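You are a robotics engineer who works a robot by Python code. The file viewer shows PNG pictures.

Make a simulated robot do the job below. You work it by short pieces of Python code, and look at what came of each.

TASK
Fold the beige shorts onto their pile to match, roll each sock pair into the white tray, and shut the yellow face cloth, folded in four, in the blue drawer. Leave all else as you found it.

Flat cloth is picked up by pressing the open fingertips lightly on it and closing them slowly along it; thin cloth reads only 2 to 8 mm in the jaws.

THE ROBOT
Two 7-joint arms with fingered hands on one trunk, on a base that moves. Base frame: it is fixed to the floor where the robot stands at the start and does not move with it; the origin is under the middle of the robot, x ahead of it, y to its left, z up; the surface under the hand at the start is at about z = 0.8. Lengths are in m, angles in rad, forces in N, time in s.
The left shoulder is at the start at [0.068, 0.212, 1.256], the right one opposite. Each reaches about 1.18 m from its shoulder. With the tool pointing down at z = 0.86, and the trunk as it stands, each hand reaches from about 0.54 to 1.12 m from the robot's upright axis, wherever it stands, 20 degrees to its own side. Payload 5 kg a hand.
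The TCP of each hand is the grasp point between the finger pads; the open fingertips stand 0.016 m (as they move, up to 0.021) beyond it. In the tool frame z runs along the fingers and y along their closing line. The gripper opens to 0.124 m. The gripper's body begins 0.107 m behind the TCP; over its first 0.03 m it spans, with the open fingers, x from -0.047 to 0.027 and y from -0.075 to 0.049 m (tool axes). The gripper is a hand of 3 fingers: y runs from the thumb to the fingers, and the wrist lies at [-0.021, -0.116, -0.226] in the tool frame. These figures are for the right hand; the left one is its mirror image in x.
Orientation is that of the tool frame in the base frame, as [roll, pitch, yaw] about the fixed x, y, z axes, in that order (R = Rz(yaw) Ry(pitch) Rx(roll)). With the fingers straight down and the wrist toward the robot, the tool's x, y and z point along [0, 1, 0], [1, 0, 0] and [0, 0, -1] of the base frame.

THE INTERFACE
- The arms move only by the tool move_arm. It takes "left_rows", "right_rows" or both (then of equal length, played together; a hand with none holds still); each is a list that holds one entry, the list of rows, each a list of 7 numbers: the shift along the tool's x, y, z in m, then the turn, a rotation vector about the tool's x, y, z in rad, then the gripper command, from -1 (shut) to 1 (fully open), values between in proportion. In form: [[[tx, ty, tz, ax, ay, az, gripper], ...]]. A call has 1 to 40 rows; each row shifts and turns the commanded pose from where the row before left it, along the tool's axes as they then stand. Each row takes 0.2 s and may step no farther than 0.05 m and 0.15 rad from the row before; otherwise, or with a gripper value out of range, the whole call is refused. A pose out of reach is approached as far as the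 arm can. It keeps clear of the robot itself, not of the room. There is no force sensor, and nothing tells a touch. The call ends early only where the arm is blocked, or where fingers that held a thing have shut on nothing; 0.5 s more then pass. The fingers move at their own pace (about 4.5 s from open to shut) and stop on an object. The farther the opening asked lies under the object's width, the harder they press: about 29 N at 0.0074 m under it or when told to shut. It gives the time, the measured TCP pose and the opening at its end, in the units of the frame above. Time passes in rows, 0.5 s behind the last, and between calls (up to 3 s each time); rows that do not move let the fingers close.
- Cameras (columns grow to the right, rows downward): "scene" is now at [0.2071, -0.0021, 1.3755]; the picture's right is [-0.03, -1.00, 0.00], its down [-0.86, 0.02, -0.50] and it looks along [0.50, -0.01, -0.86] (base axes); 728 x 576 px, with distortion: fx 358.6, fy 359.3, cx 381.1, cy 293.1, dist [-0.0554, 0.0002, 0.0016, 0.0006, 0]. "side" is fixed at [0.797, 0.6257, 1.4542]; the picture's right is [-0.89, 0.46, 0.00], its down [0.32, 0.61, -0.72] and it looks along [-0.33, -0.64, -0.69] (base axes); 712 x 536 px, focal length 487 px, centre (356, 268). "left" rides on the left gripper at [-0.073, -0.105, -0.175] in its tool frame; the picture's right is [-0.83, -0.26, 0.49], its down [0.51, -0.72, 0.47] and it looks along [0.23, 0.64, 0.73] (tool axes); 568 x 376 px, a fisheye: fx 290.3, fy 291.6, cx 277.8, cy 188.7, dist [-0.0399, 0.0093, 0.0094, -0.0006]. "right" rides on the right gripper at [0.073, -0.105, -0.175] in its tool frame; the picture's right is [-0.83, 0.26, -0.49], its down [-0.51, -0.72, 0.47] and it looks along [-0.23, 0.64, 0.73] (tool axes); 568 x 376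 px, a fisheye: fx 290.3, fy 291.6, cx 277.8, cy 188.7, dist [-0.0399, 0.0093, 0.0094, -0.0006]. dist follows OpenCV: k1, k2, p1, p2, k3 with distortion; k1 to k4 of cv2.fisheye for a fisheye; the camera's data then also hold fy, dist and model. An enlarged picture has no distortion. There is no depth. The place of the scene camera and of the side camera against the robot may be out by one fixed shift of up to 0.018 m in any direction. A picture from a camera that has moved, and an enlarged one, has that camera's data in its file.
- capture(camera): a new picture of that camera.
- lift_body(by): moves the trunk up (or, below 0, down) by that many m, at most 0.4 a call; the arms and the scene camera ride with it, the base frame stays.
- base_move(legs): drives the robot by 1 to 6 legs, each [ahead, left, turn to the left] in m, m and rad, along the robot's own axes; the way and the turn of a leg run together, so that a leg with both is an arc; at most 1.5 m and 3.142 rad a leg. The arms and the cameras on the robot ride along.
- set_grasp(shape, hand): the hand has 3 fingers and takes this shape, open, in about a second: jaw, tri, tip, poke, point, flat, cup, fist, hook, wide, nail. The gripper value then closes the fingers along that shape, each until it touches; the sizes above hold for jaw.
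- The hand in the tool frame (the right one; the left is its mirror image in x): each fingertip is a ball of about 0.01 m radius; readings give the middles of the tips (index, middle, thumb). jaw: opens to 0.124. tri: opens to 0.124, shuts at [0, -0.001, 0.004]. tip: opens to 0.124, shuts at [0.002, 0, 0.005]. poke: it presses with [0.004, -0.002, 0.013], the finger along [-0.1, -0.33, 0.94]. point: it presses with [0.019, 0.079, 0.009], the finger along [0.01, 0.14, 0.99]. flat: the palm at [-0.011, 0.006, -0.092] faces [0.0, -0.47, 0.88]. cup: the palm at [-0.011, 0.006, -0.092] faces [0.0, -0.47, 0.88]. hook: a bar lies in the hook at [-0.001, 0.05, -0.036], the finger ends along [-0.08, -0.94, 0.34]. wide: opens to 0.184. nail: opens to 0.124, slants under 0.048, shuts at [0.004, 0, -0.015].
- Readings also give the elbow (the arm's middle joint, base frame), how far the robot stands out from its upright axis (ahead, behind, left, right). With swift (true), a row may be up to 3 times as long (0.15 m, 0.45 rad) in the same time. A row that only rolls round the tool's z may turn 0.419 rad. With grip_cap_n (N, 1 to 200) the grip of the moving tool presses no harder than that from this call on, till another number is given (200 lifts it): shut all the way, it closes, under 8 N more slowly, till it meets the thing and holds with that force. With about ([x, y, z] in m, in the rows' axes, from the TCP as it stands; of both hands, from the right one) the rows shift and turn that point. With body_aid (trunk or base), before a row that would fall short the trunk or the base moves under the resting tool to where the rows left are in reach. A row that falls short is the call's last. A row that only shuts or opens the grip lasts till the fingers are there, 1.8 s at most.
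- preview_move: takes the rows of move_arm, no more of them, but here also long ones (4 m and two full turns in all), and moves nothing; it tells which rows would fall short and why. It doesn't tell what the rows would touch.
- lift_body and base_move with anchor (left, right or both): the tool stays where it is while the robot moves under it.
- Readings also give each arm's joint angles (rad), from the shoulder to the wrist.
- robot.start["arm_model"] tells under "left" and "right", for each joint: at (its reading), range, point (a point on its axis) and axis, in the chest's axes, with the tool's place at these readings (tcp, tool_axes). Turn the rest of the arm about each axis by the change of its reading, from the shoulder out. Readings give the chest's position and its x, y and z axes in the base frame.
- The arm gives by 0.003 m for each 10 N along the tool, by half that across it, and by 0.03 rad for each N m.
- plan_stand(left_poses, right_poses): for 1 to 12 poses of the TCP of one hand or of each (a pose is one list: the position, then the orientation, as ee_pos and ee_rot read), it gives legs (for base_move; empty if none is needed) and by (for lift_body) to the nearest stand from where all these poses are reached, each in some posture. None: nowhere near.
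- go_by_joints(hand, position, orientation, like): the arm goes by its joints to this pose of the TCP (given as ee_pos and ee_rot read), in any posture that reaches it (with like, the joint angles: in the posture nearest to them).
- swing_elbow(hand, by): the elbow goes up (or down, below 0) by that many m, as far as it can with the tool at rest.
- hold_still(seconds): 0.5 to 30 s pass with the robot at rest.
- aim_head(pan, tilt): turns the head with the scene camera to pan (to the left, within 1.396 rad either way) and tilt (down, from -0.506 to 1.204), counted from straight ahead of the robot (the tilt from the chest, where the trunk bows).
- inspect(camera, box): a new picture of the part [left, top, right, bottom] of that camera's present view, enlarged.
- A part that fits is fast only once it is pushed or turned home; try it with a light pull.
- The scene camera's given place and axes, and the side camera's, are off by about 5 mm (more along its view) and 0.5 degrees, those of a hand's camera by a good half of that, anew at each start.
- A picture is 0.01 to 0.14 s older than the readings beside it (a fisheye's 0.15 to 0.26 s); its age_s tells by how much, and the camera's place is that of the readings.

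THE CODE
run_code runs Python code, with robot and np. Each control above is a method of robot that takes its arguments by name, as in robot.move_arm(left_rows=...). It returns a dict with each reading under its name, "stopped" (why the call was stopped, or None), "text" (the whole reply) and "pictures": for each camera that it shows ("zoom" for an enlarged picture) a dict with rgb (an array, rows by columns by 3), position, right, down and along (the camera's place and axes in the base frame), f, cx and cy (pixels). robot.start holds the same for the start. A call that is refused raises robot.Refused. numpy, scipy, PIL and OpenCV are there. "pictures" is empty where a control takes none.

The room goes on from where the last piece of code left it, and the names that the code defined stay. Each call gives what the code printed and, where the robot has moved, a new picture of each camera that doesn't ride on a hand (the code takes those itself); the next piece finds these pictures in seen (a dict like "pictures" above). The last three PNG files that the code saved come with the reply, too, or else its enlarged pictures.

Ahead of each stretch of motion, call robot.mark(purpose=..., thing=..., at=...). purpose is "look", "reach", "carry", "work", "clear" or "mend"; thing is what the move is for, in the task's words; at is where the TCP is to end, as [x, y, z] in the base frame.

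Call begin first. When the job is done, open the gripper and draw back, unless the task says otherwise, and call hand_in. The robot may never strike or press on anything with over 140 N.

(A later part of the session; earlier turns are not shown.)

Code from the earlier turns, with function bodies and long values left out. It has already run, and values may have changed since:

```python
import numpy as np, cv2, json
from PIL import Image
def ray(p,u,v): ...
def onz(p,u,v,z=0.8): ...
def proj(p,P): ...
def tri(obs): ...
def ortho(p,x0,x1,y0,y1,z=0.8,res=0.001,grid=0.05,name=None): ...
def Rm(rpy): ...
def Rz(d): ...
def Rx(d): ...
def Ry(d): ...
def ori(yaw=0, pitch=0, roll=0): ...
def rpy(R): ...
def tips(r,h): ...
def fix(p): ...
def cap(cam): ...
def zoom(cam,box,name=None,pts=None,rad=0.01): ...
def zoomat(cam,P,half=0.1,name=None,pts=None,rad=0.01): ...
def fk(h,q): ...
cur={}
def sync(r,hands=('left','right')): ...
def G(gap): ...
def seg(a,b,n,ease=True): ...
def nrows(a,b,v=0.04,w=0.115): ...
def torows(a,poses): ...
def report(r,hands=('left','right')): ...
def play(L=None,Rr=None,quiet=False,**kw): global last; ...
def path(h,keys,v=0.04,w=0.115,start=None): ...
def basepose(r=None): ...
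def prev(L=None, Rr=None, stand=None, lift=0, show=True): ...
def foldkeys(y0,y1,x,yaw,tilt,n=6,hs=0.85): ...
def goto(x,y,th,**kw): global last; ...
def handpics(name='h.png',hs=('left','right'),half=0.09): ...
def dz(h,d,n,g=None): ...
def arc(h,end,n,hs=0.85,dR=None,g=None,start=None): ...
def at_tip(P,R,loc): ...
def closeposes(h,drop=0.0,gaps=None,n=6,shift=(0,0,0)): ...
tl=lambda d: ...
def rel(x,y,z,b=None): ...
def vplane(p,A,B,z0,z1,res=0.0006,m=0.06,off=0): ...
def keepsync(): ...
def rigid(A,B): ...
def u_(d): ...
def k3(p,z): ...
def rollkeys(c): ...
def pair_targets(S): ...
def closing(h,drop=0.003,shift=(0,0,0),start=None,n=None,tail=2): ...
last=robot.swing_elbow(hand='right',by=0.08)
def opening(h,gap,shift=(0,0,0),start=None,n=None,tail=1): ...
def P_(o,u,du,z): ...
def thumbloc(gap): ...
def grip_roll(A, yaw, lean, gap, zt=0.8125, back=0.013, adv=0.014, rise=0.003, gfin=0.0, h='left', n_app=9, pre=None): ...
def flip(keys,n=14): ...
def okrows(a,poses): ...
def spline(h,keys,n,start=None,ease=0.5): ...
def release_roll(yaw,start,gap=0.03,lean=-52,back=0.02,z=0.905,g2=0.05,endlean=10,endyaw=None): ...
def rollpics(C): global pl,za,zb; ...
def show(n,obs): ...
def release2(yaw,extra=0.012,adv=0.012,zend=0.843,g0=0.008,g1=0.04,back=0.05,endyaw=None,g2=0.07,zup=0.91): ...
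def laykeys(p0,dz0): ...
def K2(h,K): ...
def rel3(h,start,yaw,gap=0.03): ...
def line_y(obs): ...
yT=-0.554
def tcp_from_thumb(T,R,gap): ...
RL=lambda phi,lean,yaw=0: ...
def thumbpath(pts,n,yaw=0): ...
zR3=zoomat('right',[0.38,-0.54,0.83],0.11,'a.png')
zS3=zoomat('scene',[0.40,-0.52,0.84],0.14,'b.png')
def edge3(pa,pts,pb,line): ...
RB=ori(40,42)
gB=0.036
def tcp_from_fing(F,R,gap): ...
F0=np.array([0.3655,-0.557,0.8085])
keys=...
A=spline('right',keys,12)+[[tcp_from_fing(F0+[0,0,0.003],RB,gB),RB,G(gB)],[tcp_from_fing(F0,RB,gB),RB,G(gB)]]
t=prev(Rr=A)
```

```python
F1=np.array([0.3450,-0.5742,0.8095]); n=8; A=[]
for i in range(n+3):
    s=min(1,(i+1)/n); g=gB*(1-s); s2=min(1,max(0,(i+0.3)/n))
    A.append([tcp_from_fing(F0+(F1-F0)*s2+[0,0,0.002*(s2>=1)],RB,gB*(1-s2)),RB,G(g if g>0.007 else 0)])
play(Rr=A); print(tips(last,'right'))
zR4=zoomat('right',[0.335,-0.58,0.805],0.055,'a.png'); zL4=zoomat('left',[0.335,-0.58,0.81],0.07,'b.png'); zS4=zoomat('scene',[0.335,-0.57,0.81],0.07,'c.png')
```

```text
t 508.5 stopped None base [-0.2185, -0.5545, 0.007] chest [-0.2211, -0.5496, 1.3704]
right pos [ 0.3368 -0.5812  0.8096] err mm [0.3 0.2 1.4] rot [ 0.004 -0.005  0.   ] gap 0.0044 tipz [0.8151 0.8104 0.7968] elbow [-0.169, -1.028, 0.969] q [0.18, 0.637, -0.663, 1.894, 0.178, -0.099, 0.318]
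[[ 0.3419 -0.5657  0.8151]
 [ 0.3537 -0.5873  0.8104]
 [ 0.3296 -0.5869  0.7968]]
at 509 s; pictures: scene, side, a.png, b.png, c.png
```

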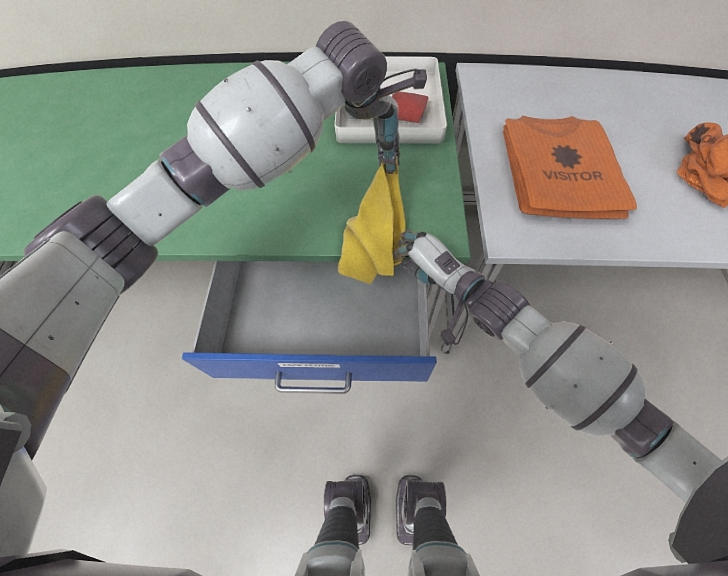

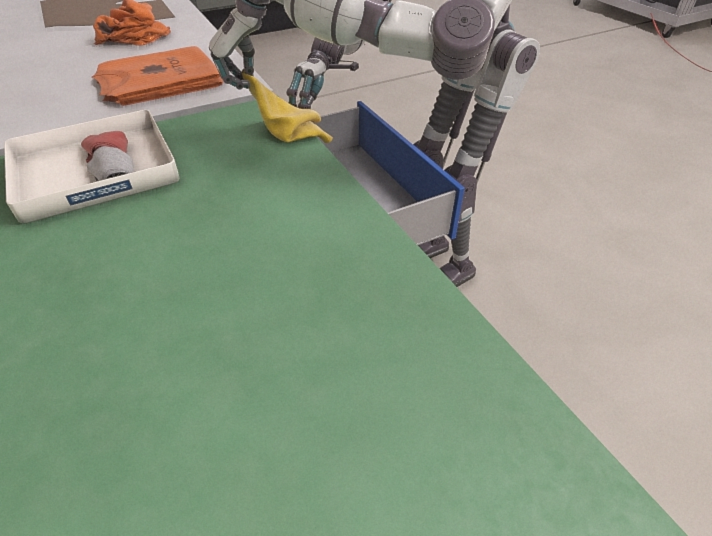

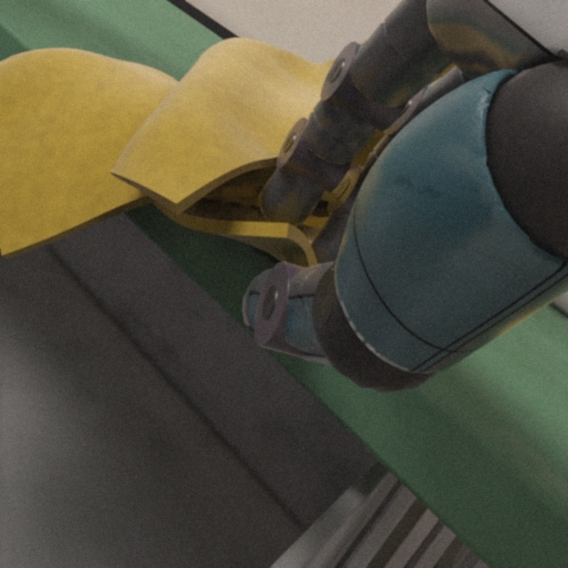

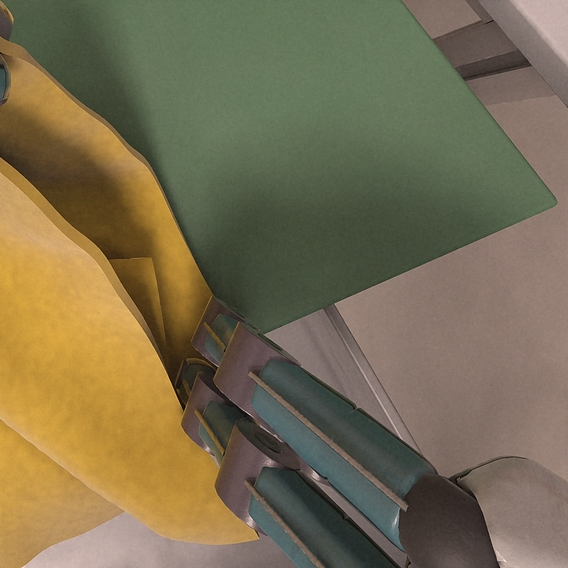

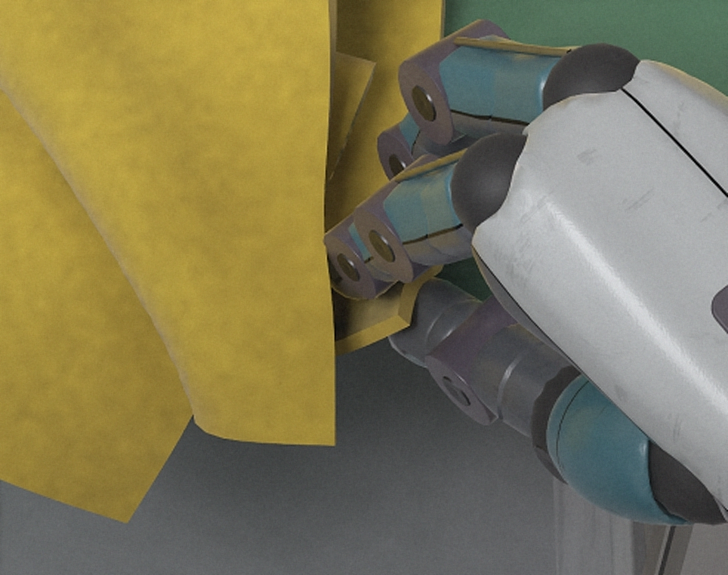

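```python
tp=tips(last,'right')
zR5=zoomat('right',[0.335,-0.58,0.805],0.028,'a.png',pts=tp); zS5=zoomat('scene',[0.335,-0.58,0.805],0.04,'b.png',pts=tp); zD5=zoomat('side',[0.335,-0.58,0.815],0.06,'c.png')
print(tri([(zS4,405,320),(zR4,290,230)]))
```

```text
(array([ 0.3222, -0.5789,  0.8178]), [0.0006329263241352211, 0.0006329263241354613])
at 510 s; pictures: a.png, b.png, c.png
```

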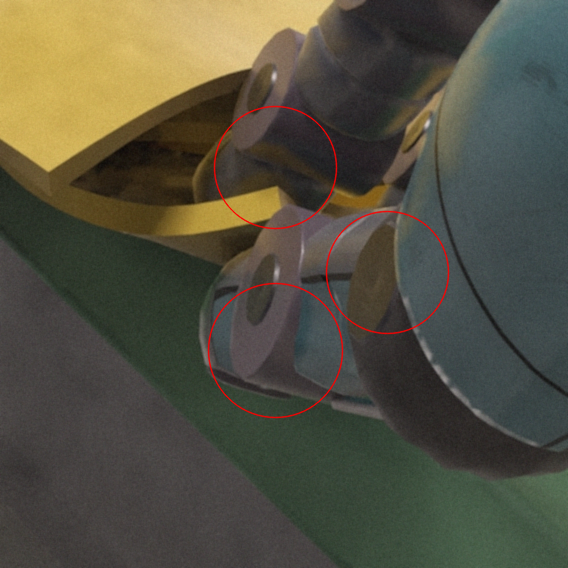

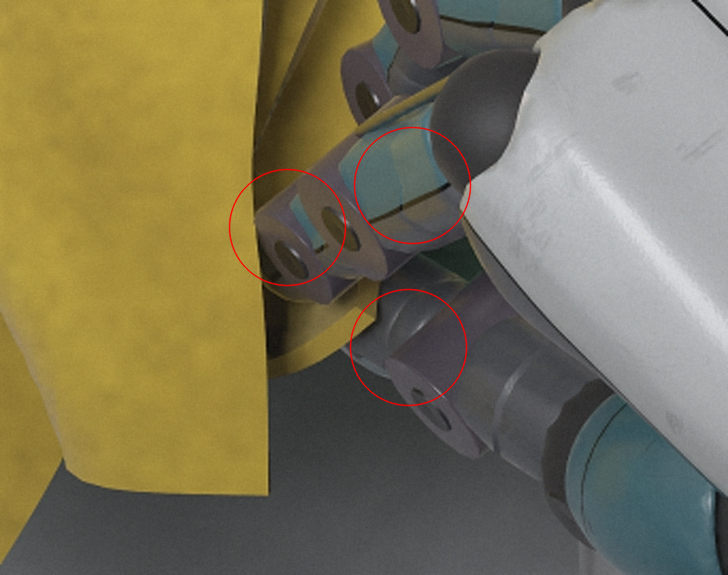

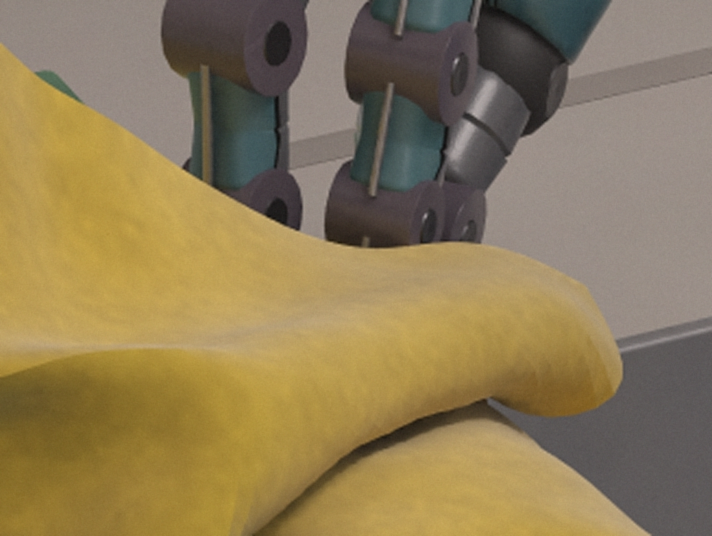

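```python
robot.mark(purpose='mend',thing='yellow face cloth',at=[0.335,-0.56,1.095])
AR=spline('right',[(np.array([0.333,-0.583,0.85]),ori(42,42),-1),(np.array([0.334,-0.575,0.98]),ori(48,38),-1),(np.array([0.335,-0.56,1.095]),ori(52,35),-1)],18)
AL=spline('left',[(np.array([0.505,-0.553,0.965]),RL(14,-18),-1),(np.array([0.545,-0.56,1.025]),RL(25,-26),-1),(np.array([0.562,-0.56,1.095]),RL(35,-32),-1)],18)
print([round(float(np.linalg.norm(a[0]-b[0])),3) for a,b in zip(AL,AR)])
t=prev(L=AL,Rr=AR)
if t.startswith('every'):
    play(L=AL,Rr=AR)
    zS4=zoomat('scene',[0.45,-0.55,0.98],0.2,'a.png'); zD4=zoomat('side',[0.45,-0.55,0.96],0.2,'b.png'); handpics('c.png',half=0.06)
```

```text
[0.208, 0.208, 0.208, 0.207, 0.207, 0.208, 0.21, 0.212, 0.215, 0.217, 0.218, 0.22, 0.222, 0.223, 0.225, 0.226, 0.226, 0.227]
every row is in reach
t 513.9 stopped None base [-0.2185, -0.5545, 0.007] chest [-0.2207, -0.5495, 1.3705]
left pos [ 0.5619 -0.5609  1.0957] err mm [-0.1 -0.9  0.7] rot [-0.    -0.006  0.005] gap 0.0 tipz [1.0954 1.0831 1.099 ] elbow [0.208, -0.1998, 1.1599] q [1.223, 0.337, -0.744, 1.244, 1.307, -1.496, 0.648]
right pos [ 0.3347 -0.5598  1.0942] err mm [-0.3  0.2 -0.8] rot [ 0.     0.001 -0.001] gap 0.0 tipz [1.0935 1.0923 1.0869] elbow [0.0009, -1.1308, 1.1349] q [0.81, 0.942, -0.899, 2.304, 0.693, -0.572, 0.419]
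at 515 s; pictures: scene, side, a.png, b.png, c.png
```

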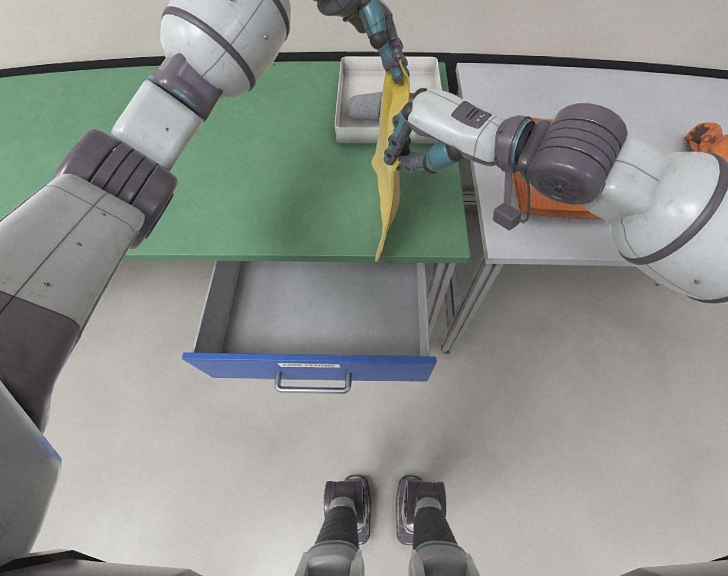

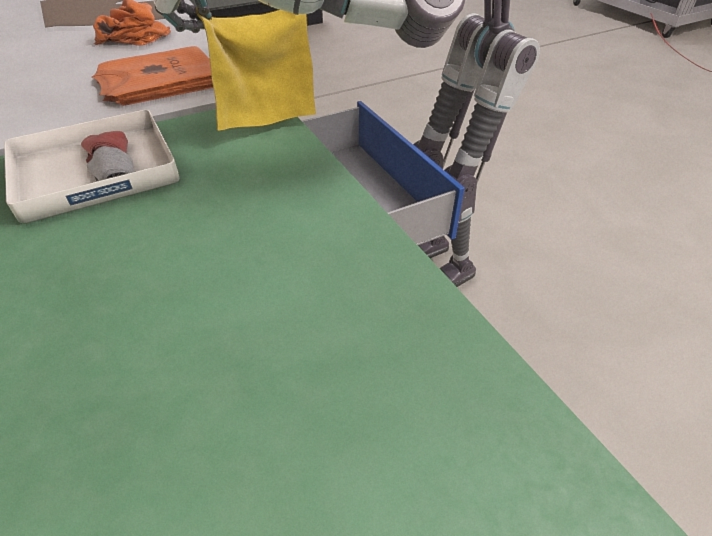

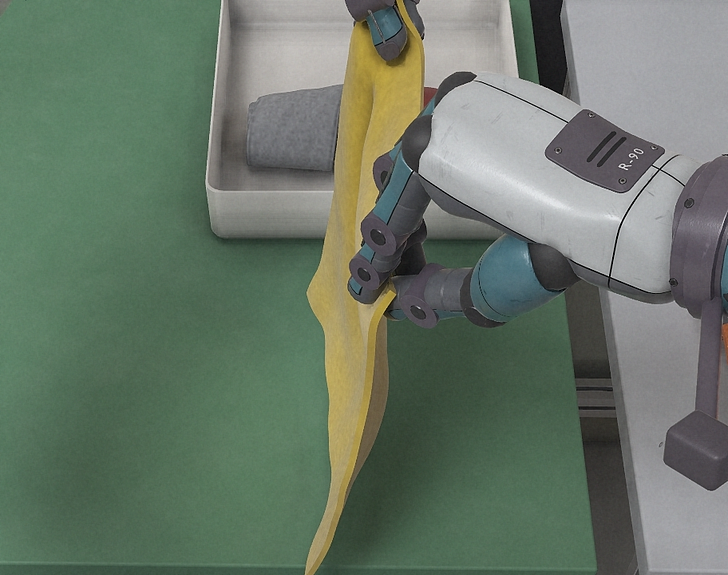

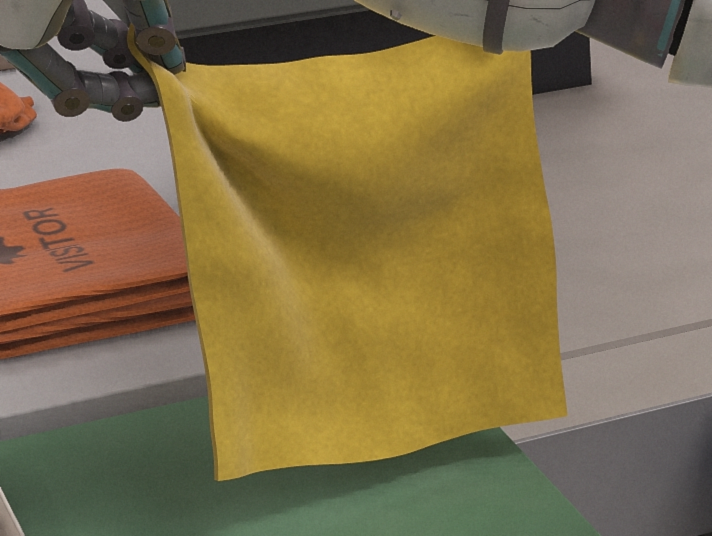

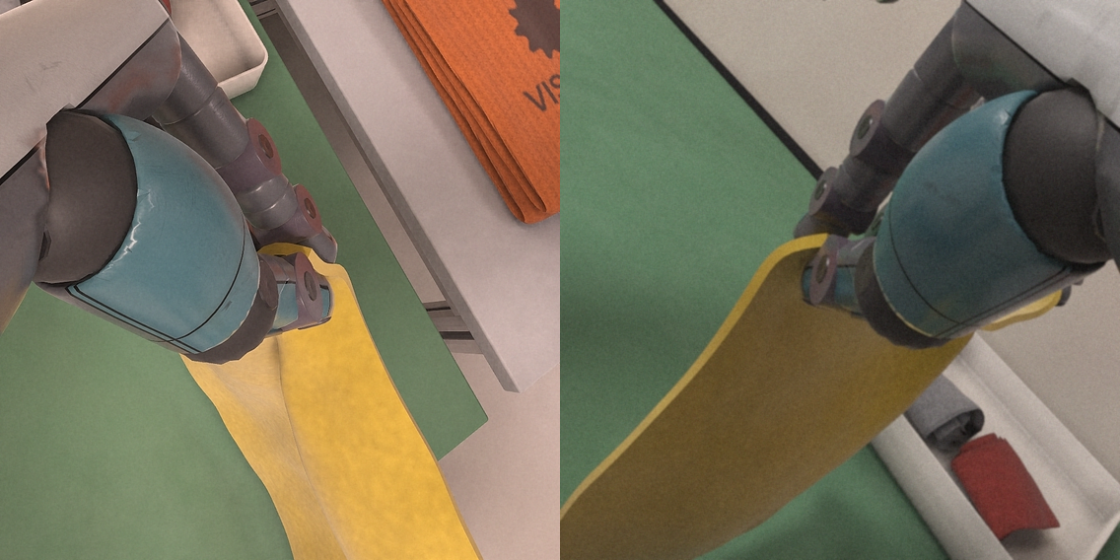

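```python
zS5=zoomat('scene',[0.40,-0.53,0.86],0.17,'a.png')
print('far',tri([(zS4,308,292),(zD4,217,480)]))
print('near',tri([(zS4,306,577),(zD4,566,414)]))
print('B corner',onz(zS4,392,292,1.10))
```

```text
far (array([ 0.5858, -0.5029,  0.8535]), [0.0038677469327237503, 0.0038677469327238483])
near (array([ 0.3188, -0.5095,  0.8337]), [0.0018705689447221555, 0.0018705689447221262])
B corner [ 0.3236 -0.5611  1.1   ]
at 516 s; pictures: a.png
```

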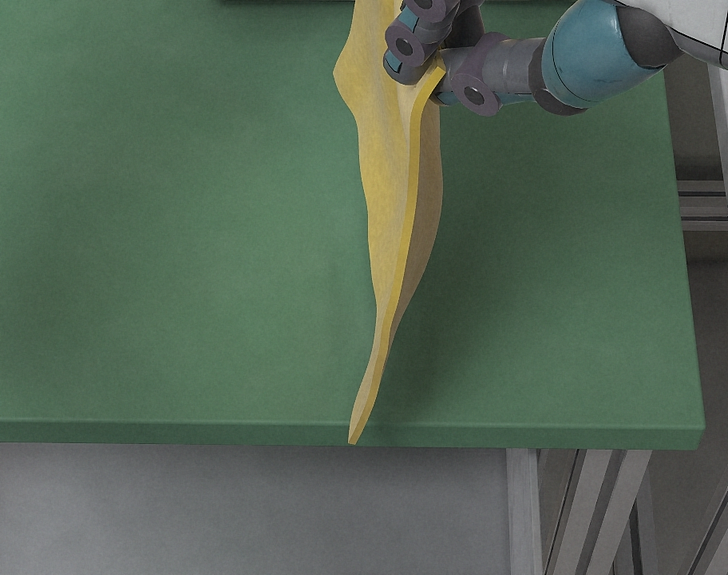

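```python
pl=cap('left'); pr=cap('right'); Image.fromarray(np.hstack([pl['rgb'],pr['rgb']])).resize((1704,564)).save('a.png')
print(proj(pl,[[0.586,-0.503,0.853],[0.319,-0.51,0.834]]),proj(pr,[[0.586,-0.503,0.853],[0.319,-0.51,0.834]]))
YZ=[(-0.547,1.064),(-0.50,1.053),(-0.44,1.043),(-0.38,1.012),(-0.335,0.97),(-0.315,0.94)]
KR=[(np.array([0.330,y,z]),ori(52,35-10*min(1,i/2)),-1) for i,(y,z) in enumerate(YZ)]
KL=[(np.array([0.563,y,z-0.010*(1-i/8)]),RL(35+8*min(1,i/2),-34),-1) for i,(y,z) in enumerate(YZ)]
AR=spline('right',KR,20); AL=spline('left',KL,20); print(len(AR),len(AL))
t=prev(L=AL,Rr=AR)
```

```text
[[198.1482 268.6921]
 [282.4725 398.2961]] [[273.0391 326.6542]
 [138.9915 360.9565]]
20 20
every row is in reach
at 516 s; pictures: scene, side, a.png
```

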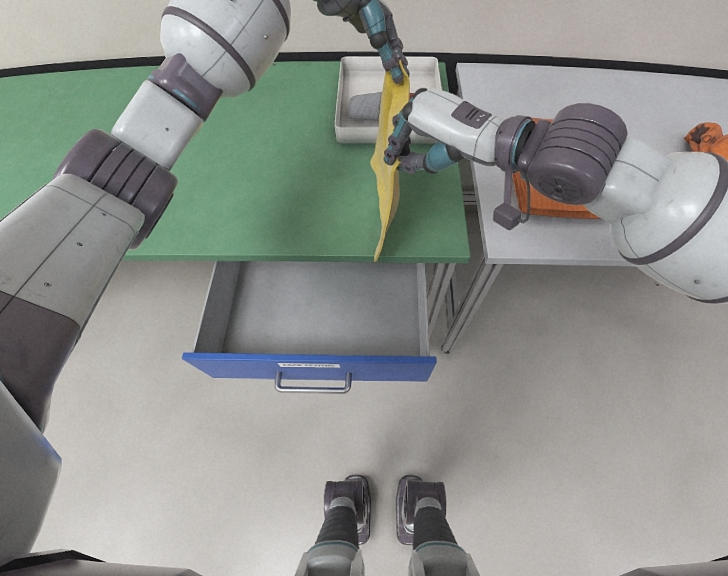

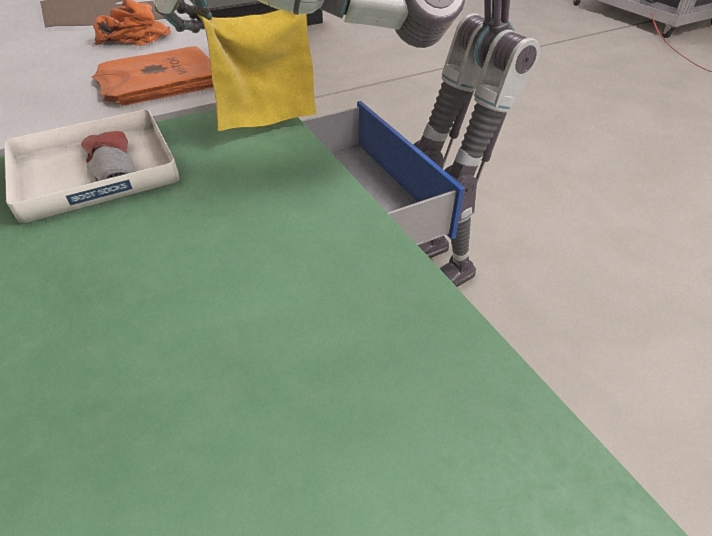

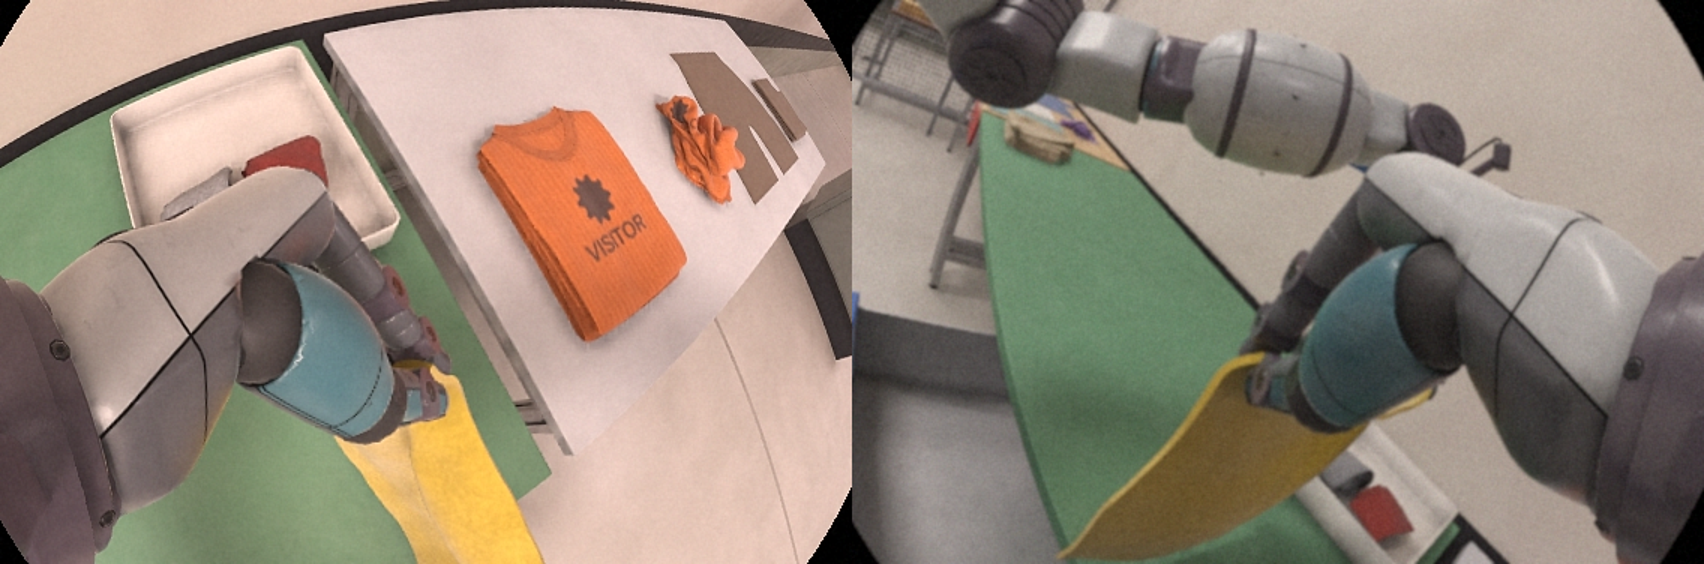

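```python
print(tri([(zS5,352,443),(pr,137,372)]))
robot.mark(purpose='work',thing='yellow face cloth',at=[0.33,-0.315,0.94])
play(L=AL,Rr=AR)
zS4=zoomat('scene',[0.45,-0.42,0.85],0.2,'a.png'); zD4=zoomat('side',[0.45,-0.42,0.86],0.2,'b.png')
pl=cap('left'); pr=cap('right'); Image.fromarray(np.hstack([pl['rgb'],pr['rgb']])).resize((1704,564)).save('c.png')
```

```text
(array([ 0.3136, -0.5225,  0.8292]), [0.0020544706791201044, 0.0020544706791200264])
t 520.7 stopped None base [-0.2185, -0.5545, 0.007] chest [-0.2203, -0.5494, 1.3701]
left pos [ 0.5627 -0.3155  0.9365] err mm [-0.3 -0.5  0.3] rot [ 0.003 -0.002  0.003] gap 0.0 tipz [0.9376 0.9226 0.9399] elbow [0.1491, -0.1219, 1.121] q [1.072, 0.503, -0.59, 0.892, 1.496, -1.487, 0.073]
right pos [ 0.3297 -0.3145  0.9392] err mm [-0.3  0.5 -0.8] rot [ 0.004 -0.     0.001] gap 0.0 tipz [0.9354 0.936  0.9335] elbow [0.075, -0.8922, 0.9949] q [0.78, 0.347, -1.129, 1.96, 0.284, -0.848, 0.475]
at 521 s; pictures: scene, side, a.png, b.png, c.png
```

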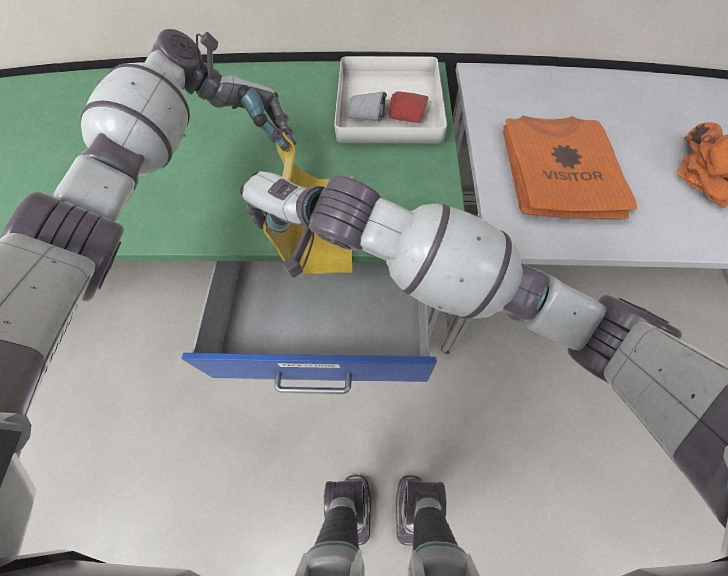

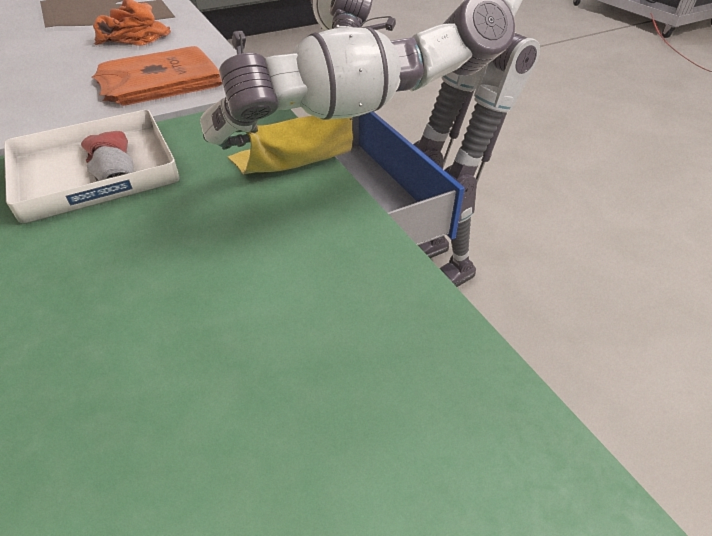

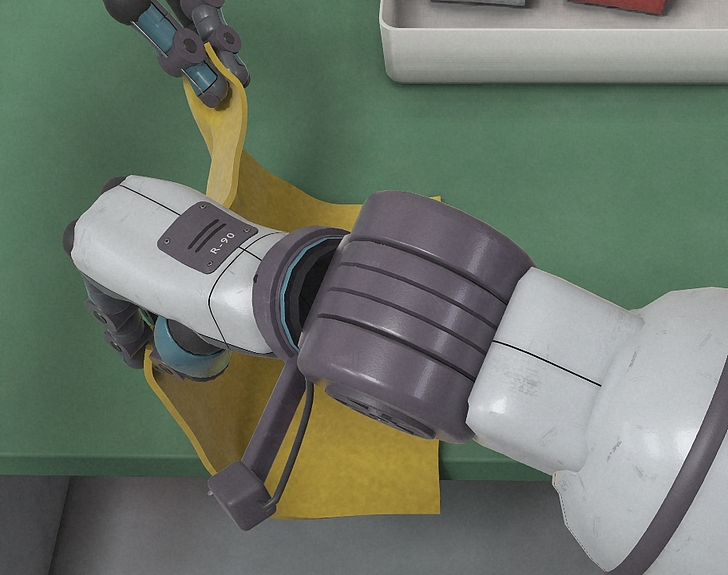

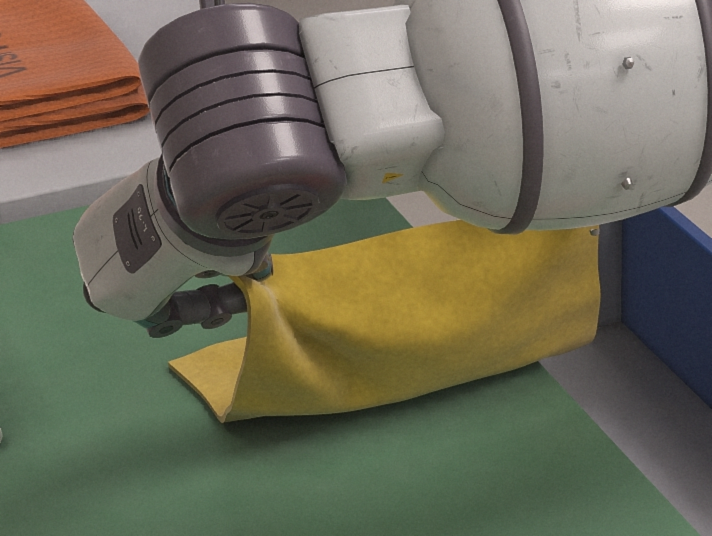

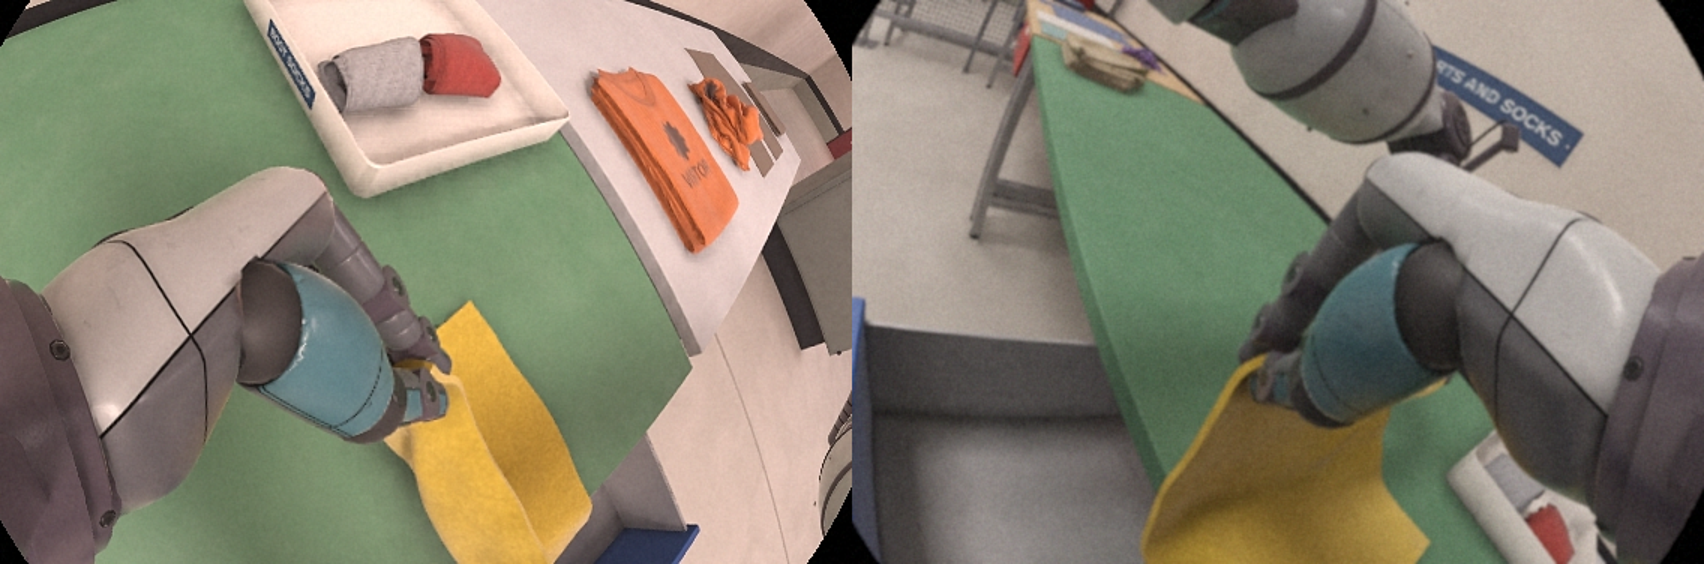

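```python
Nn=tri([(zS4,440,513),(pl,590/1.5,503/1.5)]); Ff=tri([(zS4,441,197),(pl,470/1.5,301/1.5),(pr,1429/1.5-568,544/1.5)]); print(Nn,Ff)
print(onz(zS4,441,197,0.803),onz(zD4,168,363,0.803),onz(pl,470/1.5,301/1.5,0.803))
print('edge',[np.round(onz(zS4,u,v,0.803),3) for u,v in[(438,450),(440,480)]],[np.round(onz(pl,u/1.5,v/1.5,0.803),3) for u,v in[(500,345),(530,385),(560,440),(580,480)]])
print('B',tri([(zS4,148,347),(pr,1258/1.5-568,357/1.5)]))
print('T',tri([(zS4,207,45),(zD4,232,277)]))
```

```text
(array([ 0.3224, -0.4754,  0.7808]), [0.007931396742600625, 0.007931396742600677]) (array([ 0.586 , -0.4594,  0.8027]), [0.0024580443728533657, 0.001465188869047549, 0.0015342976791263804])
[ 0.5891 -0.4594  0.803 ] [ 0.5873 -0.4577  0.803 ] [ 0.585  -0.4579  0.803 ]
edge [array([ 0.354, -0.468,  0.803]), array([ 0.33 , -0.47 ,  0.803])] [array([ 0.535, -0.463,  0.803]), array([ 0.487, -0.471,  0.803]), array([ 0.422, -0.471,  0.803]), array([ 0.371, -0.47 ,  0.803])]
B (array([ 0.3325, -0.3061,  0.9372]), [0.004942163315984315, 0.004942163315984228])
T (array([ 0.5729, -0.3103,  0.9433]), [0.008465417795270968, 0.008465417795270984])
at 521 s; pictures: none, as the robot has not moved
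```

```python
KR=[(np.array([0.328,-0.36,0.926]),ori(52,32),-1),(np.array([0.326,-0.418,0.888]),ori(52,42),-1),(np.array([0.324,-0.452,0.85]),ori(50,48),-1),(np.array([0.324,-0.463,0.829]),ori(50,48),-1)]
KL=[(np.array([0.562,-0.35,0.926]),RL(35,-38),-1),(np.array([0.561,-0.402,0.892]),RL(22,-42),-1),(np.array([0.560,-0.433,0.858]),RL(12,-46),-1),(np.array([0.560,-0.443,0.840]),RL(8,-46),-1)]
AR=spline('right',KR,14); AL=spline('left',KL,14); print(len(AR),len(AL))
t=prev(L=AL,Rr=AR)
if t.startswith('every'):
    robot.mark(purpose='work',thing='yellow face cloth',at=[0.324,-0.463,0.829])
    play(L=AL,Rr=AR)
    zS4=zoomat('scene',[0.45,-0.41,0.82],0.16,'a.png'); zD4=zoomat('side',[0.45,-0.42,0.82],0.16,'b.png')
    zL4=zoomat('left',[0.53,-0.45,0.82],0.1); zR4=zoomat('right',[0.33,-0.45,0.81],0.08)
    Image.fromarray(np.hstack([zL4['rgb'],zR4['rgb']])).save('c.png')
```

```text
14 14
every row is in reach
t 524.1 stopped None base [-0.2185, -0.5545, 0.007] chest [-0.2206, -0.55, 1.3701]
left pos [ 0.5602 -0.4437  0.841 ] err mm [ 0.2 -0.7  1. ] rot [-0.     0.003  0.004] gap 0.0 tipz [0.8365 0.8348 0.8473] elbow [0.2232, -0.2701, 1.1543] q [1.244, 0.197, -0.977, 0.651, 1.089, -1.546, 0.318]
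right pos [ 0.3242 -0.4635  0.8278] err mm [ 0.2 -0.5 -1.2] rot [-0.001 -0.001  0.003] gap 0.0 tipz [0.8276 0.8245 0.8208] elbow [-0.108, -0.9929, 0.956] q [0.339, 0.562, -0.874, 1.836, 0.023, -0.019, 0.457]
at 524 s; pictures: scene, side, a.png, b.png, c.png
```

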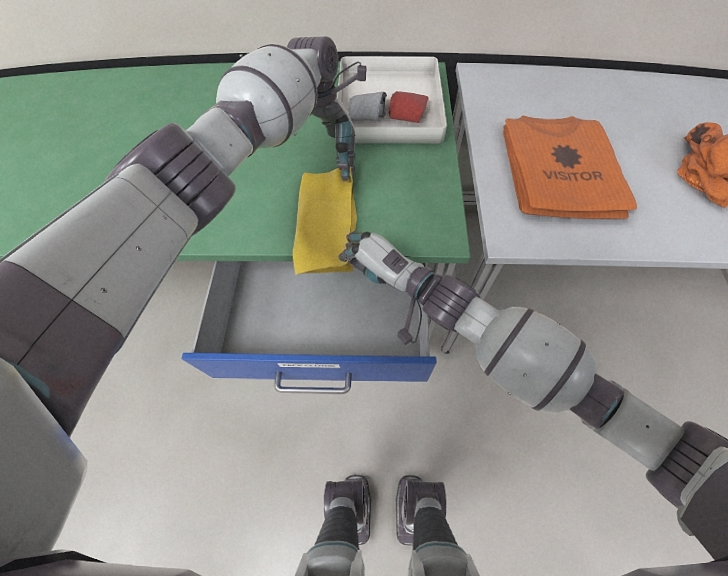

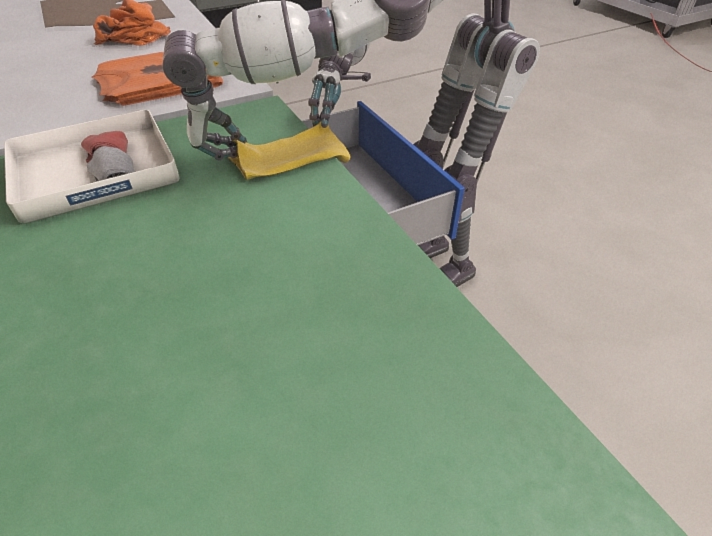

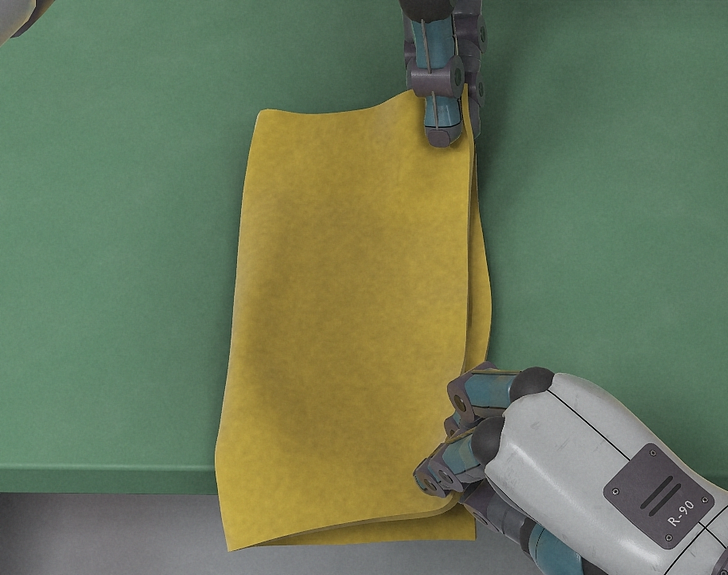

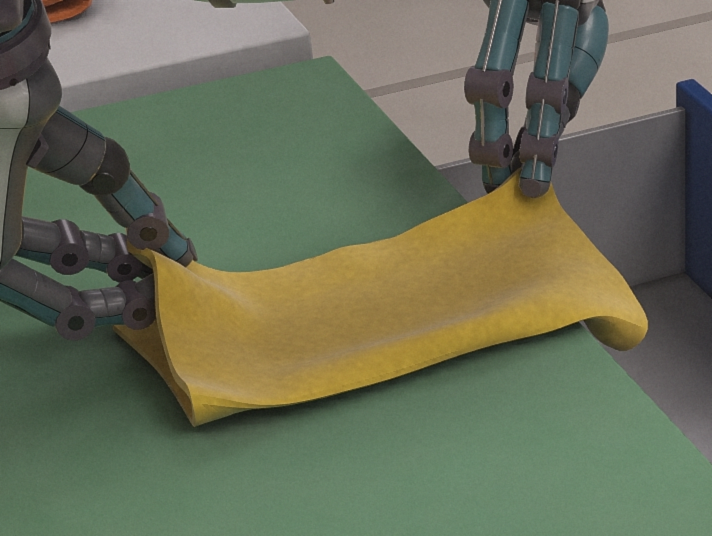

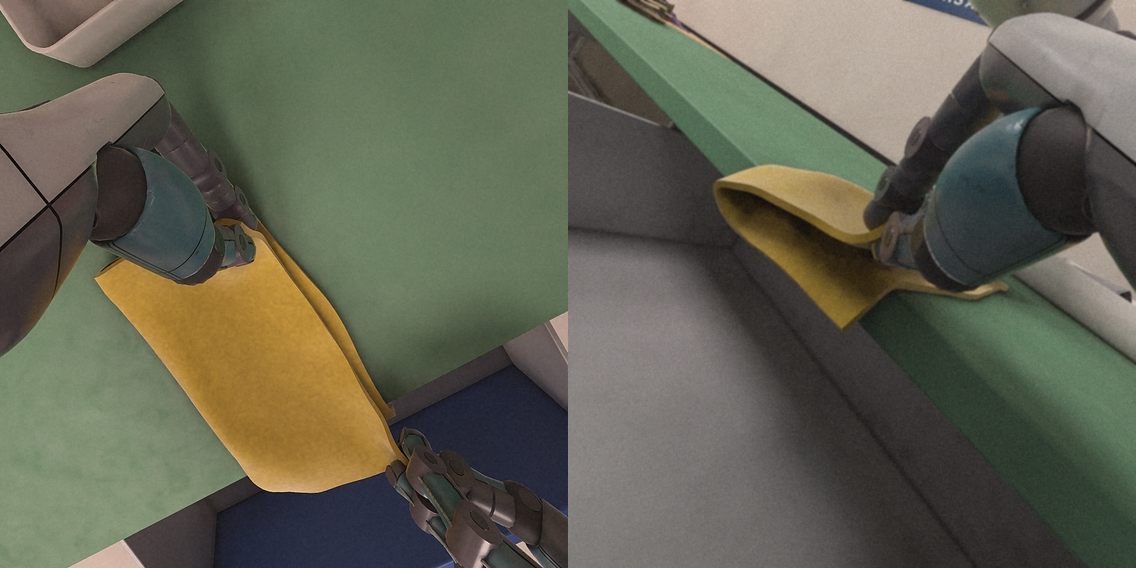

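```python
RR=cur['right'][1]; RLf=cur['left'][1]
AR=spline('right',[(np.array([0.323,-0.474,0.825]),RR,-1)],3); AL=spline('left',[(np.array([0.561,-0.454,0.838]),RLf,-1)],3)
OR=opening('right',0.03,0.45*0.03*RR[:,1],start=AR[-1],tail=0); a=OR[-1]; u=u_(50)
OR+=spline('right',[(a[0]-0.03*u+[0,0,-0.001],RR,G(0.04)),(a[0]-0.07*u+[0,0,0.02],RR,G(0.045)),(np.array([0.28,-0.66,0.90]),ori(50,35),G(0.05)),(np.array([0.30,-0.73,0.94]),ori(48,28),G(0.05))],16,start=a)
OL=rel3('left',AL[-1],0)
OL+=spline('left',[(np.array([0.53,-0.44,0.96]),ori(0,-5),G(0.06)),(np.array([0.38,-0.41,0.95]),ori(0,28),G(0.07)),(np.array([0.275,-0.40,0.875]),ori(0,50),G(0.08))],16,start=OL[-1])
AR+=OR; AL+=OL; print(len(AR),len(AL))
n=max(len(AR),len(AL)); AR+=[AR[-1]]*(n-len(AR)); AL+=[AL[-1]]*(n-len(AL))
t=prev(L=AL,Rr=AR)
if t.startswith('every'):
    robot.mark(purpose='clear',thing='yellow face cloth',at=[0.275,-0.40,0.875])
    play(L=AL,Rr=AR)
    zS4=zoomat('scene',[0.45,-0.41,0.80],0.16,'a.png'); zD4=zoomat('side',[0.45,-0.42,0.81],0.14,'b.png')
    zL4=zoomat('left',[0.34,-0.41,0.79],0.09); zR4=zoomat('right',[0.40,-0.43,0.80],0.16)
    Image.fromarray(np.hstack([zL4['rgb'],zR4['rgb']])).save('c.png')
```

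```text
25 32
every row is in reach
t 531.0 stopped None base [-0.2185, -0.5545, 0.007] chest [-0.2203, -0.5497, 1.37]
left pos [ 0.2745 -0.4014  0.8758] err mm [-0.5 -1.4  0.8] rot [-0.003  0.002  0.001] gap 0.0796 tipz [0.9102 0.9107 0.835 ] elbow [-0.127, 0.0179, 1.0529] q [0.387, 0.904, -1.244, 2.173, -1.117, -1.236, 1.772]
right pos [ 0.3    -0.7304  0.9389] err mm [ 0.  -0.4 -1.1] rot [ 0.     0.004 -0.001] gap 0.0492 tipz [0.9511 0.9501 0.9199] elbow [-0.098, -1.212, 1.2361] q [0.735, 1.293, -1.154, 2.18, 0.483, -0.15, 0.574]
at 531 s; pictures: scene, side, a.png, b.png, c.png
```

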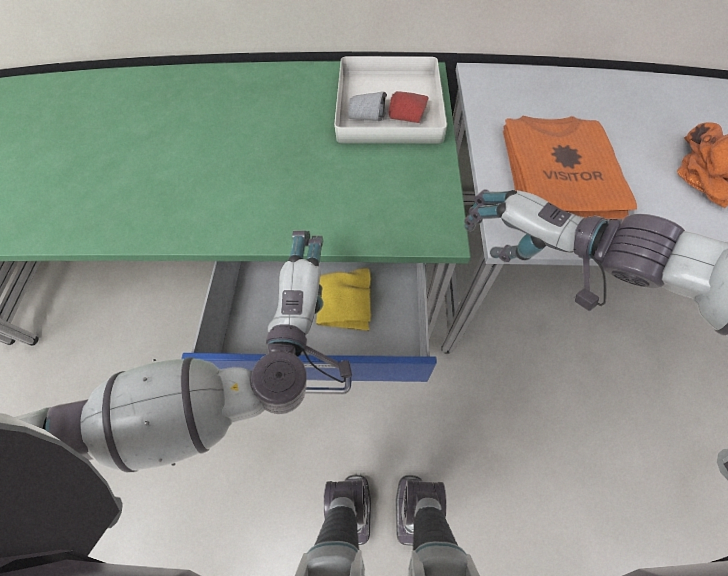

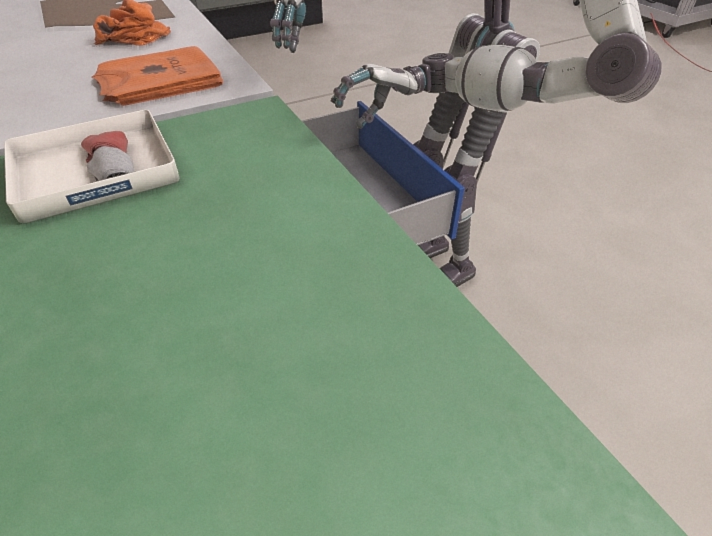

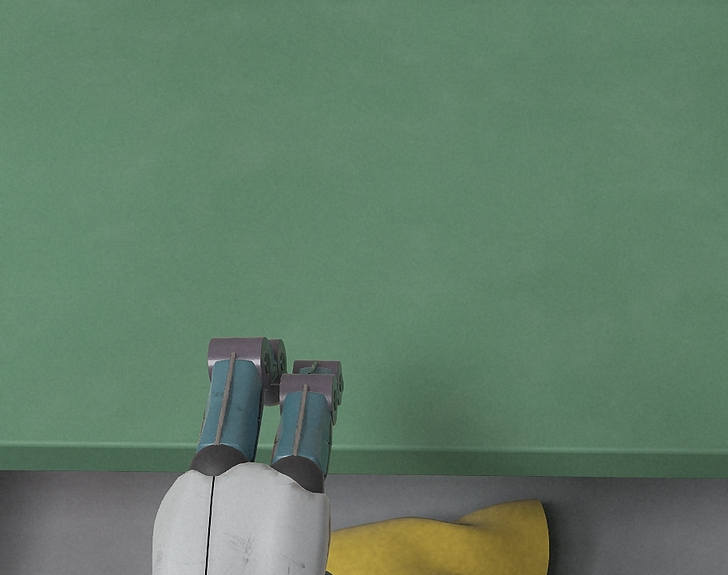

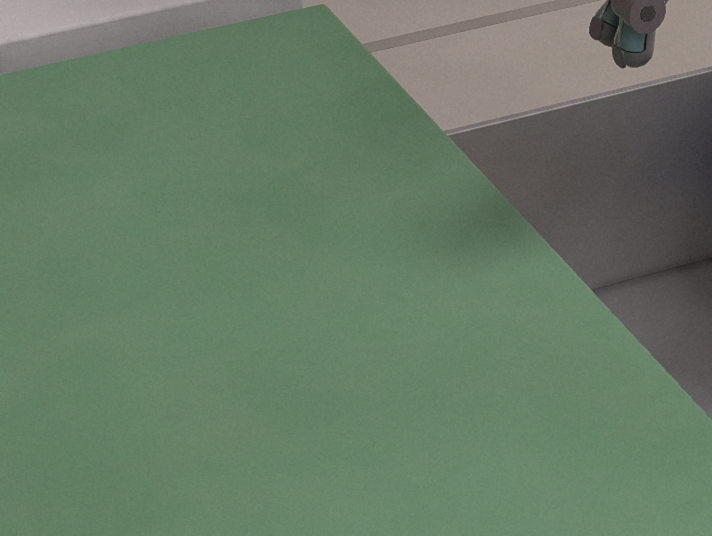

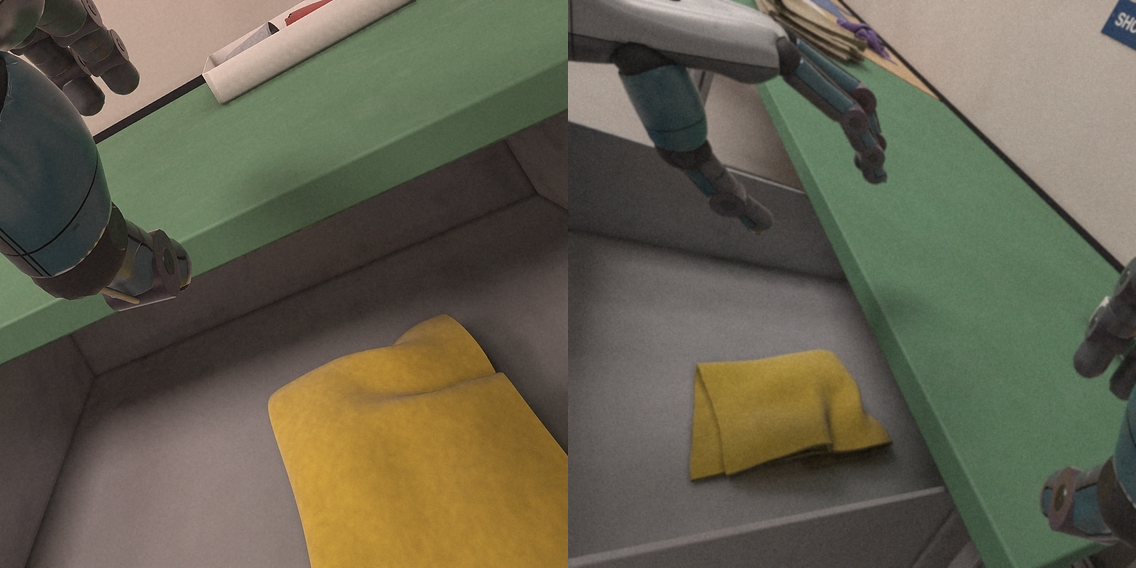

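```python
C=[0.34,-0.46,0.64]
zS4=zoomat('scene',C,0.13,'a.png'); zL4=zoomat('left',C,0.15,'b.png'); zR4=zoomat('right',C,0.14,'c.png')
```

```text
at 531 s; pictures: a.png, b.png, c.png
```

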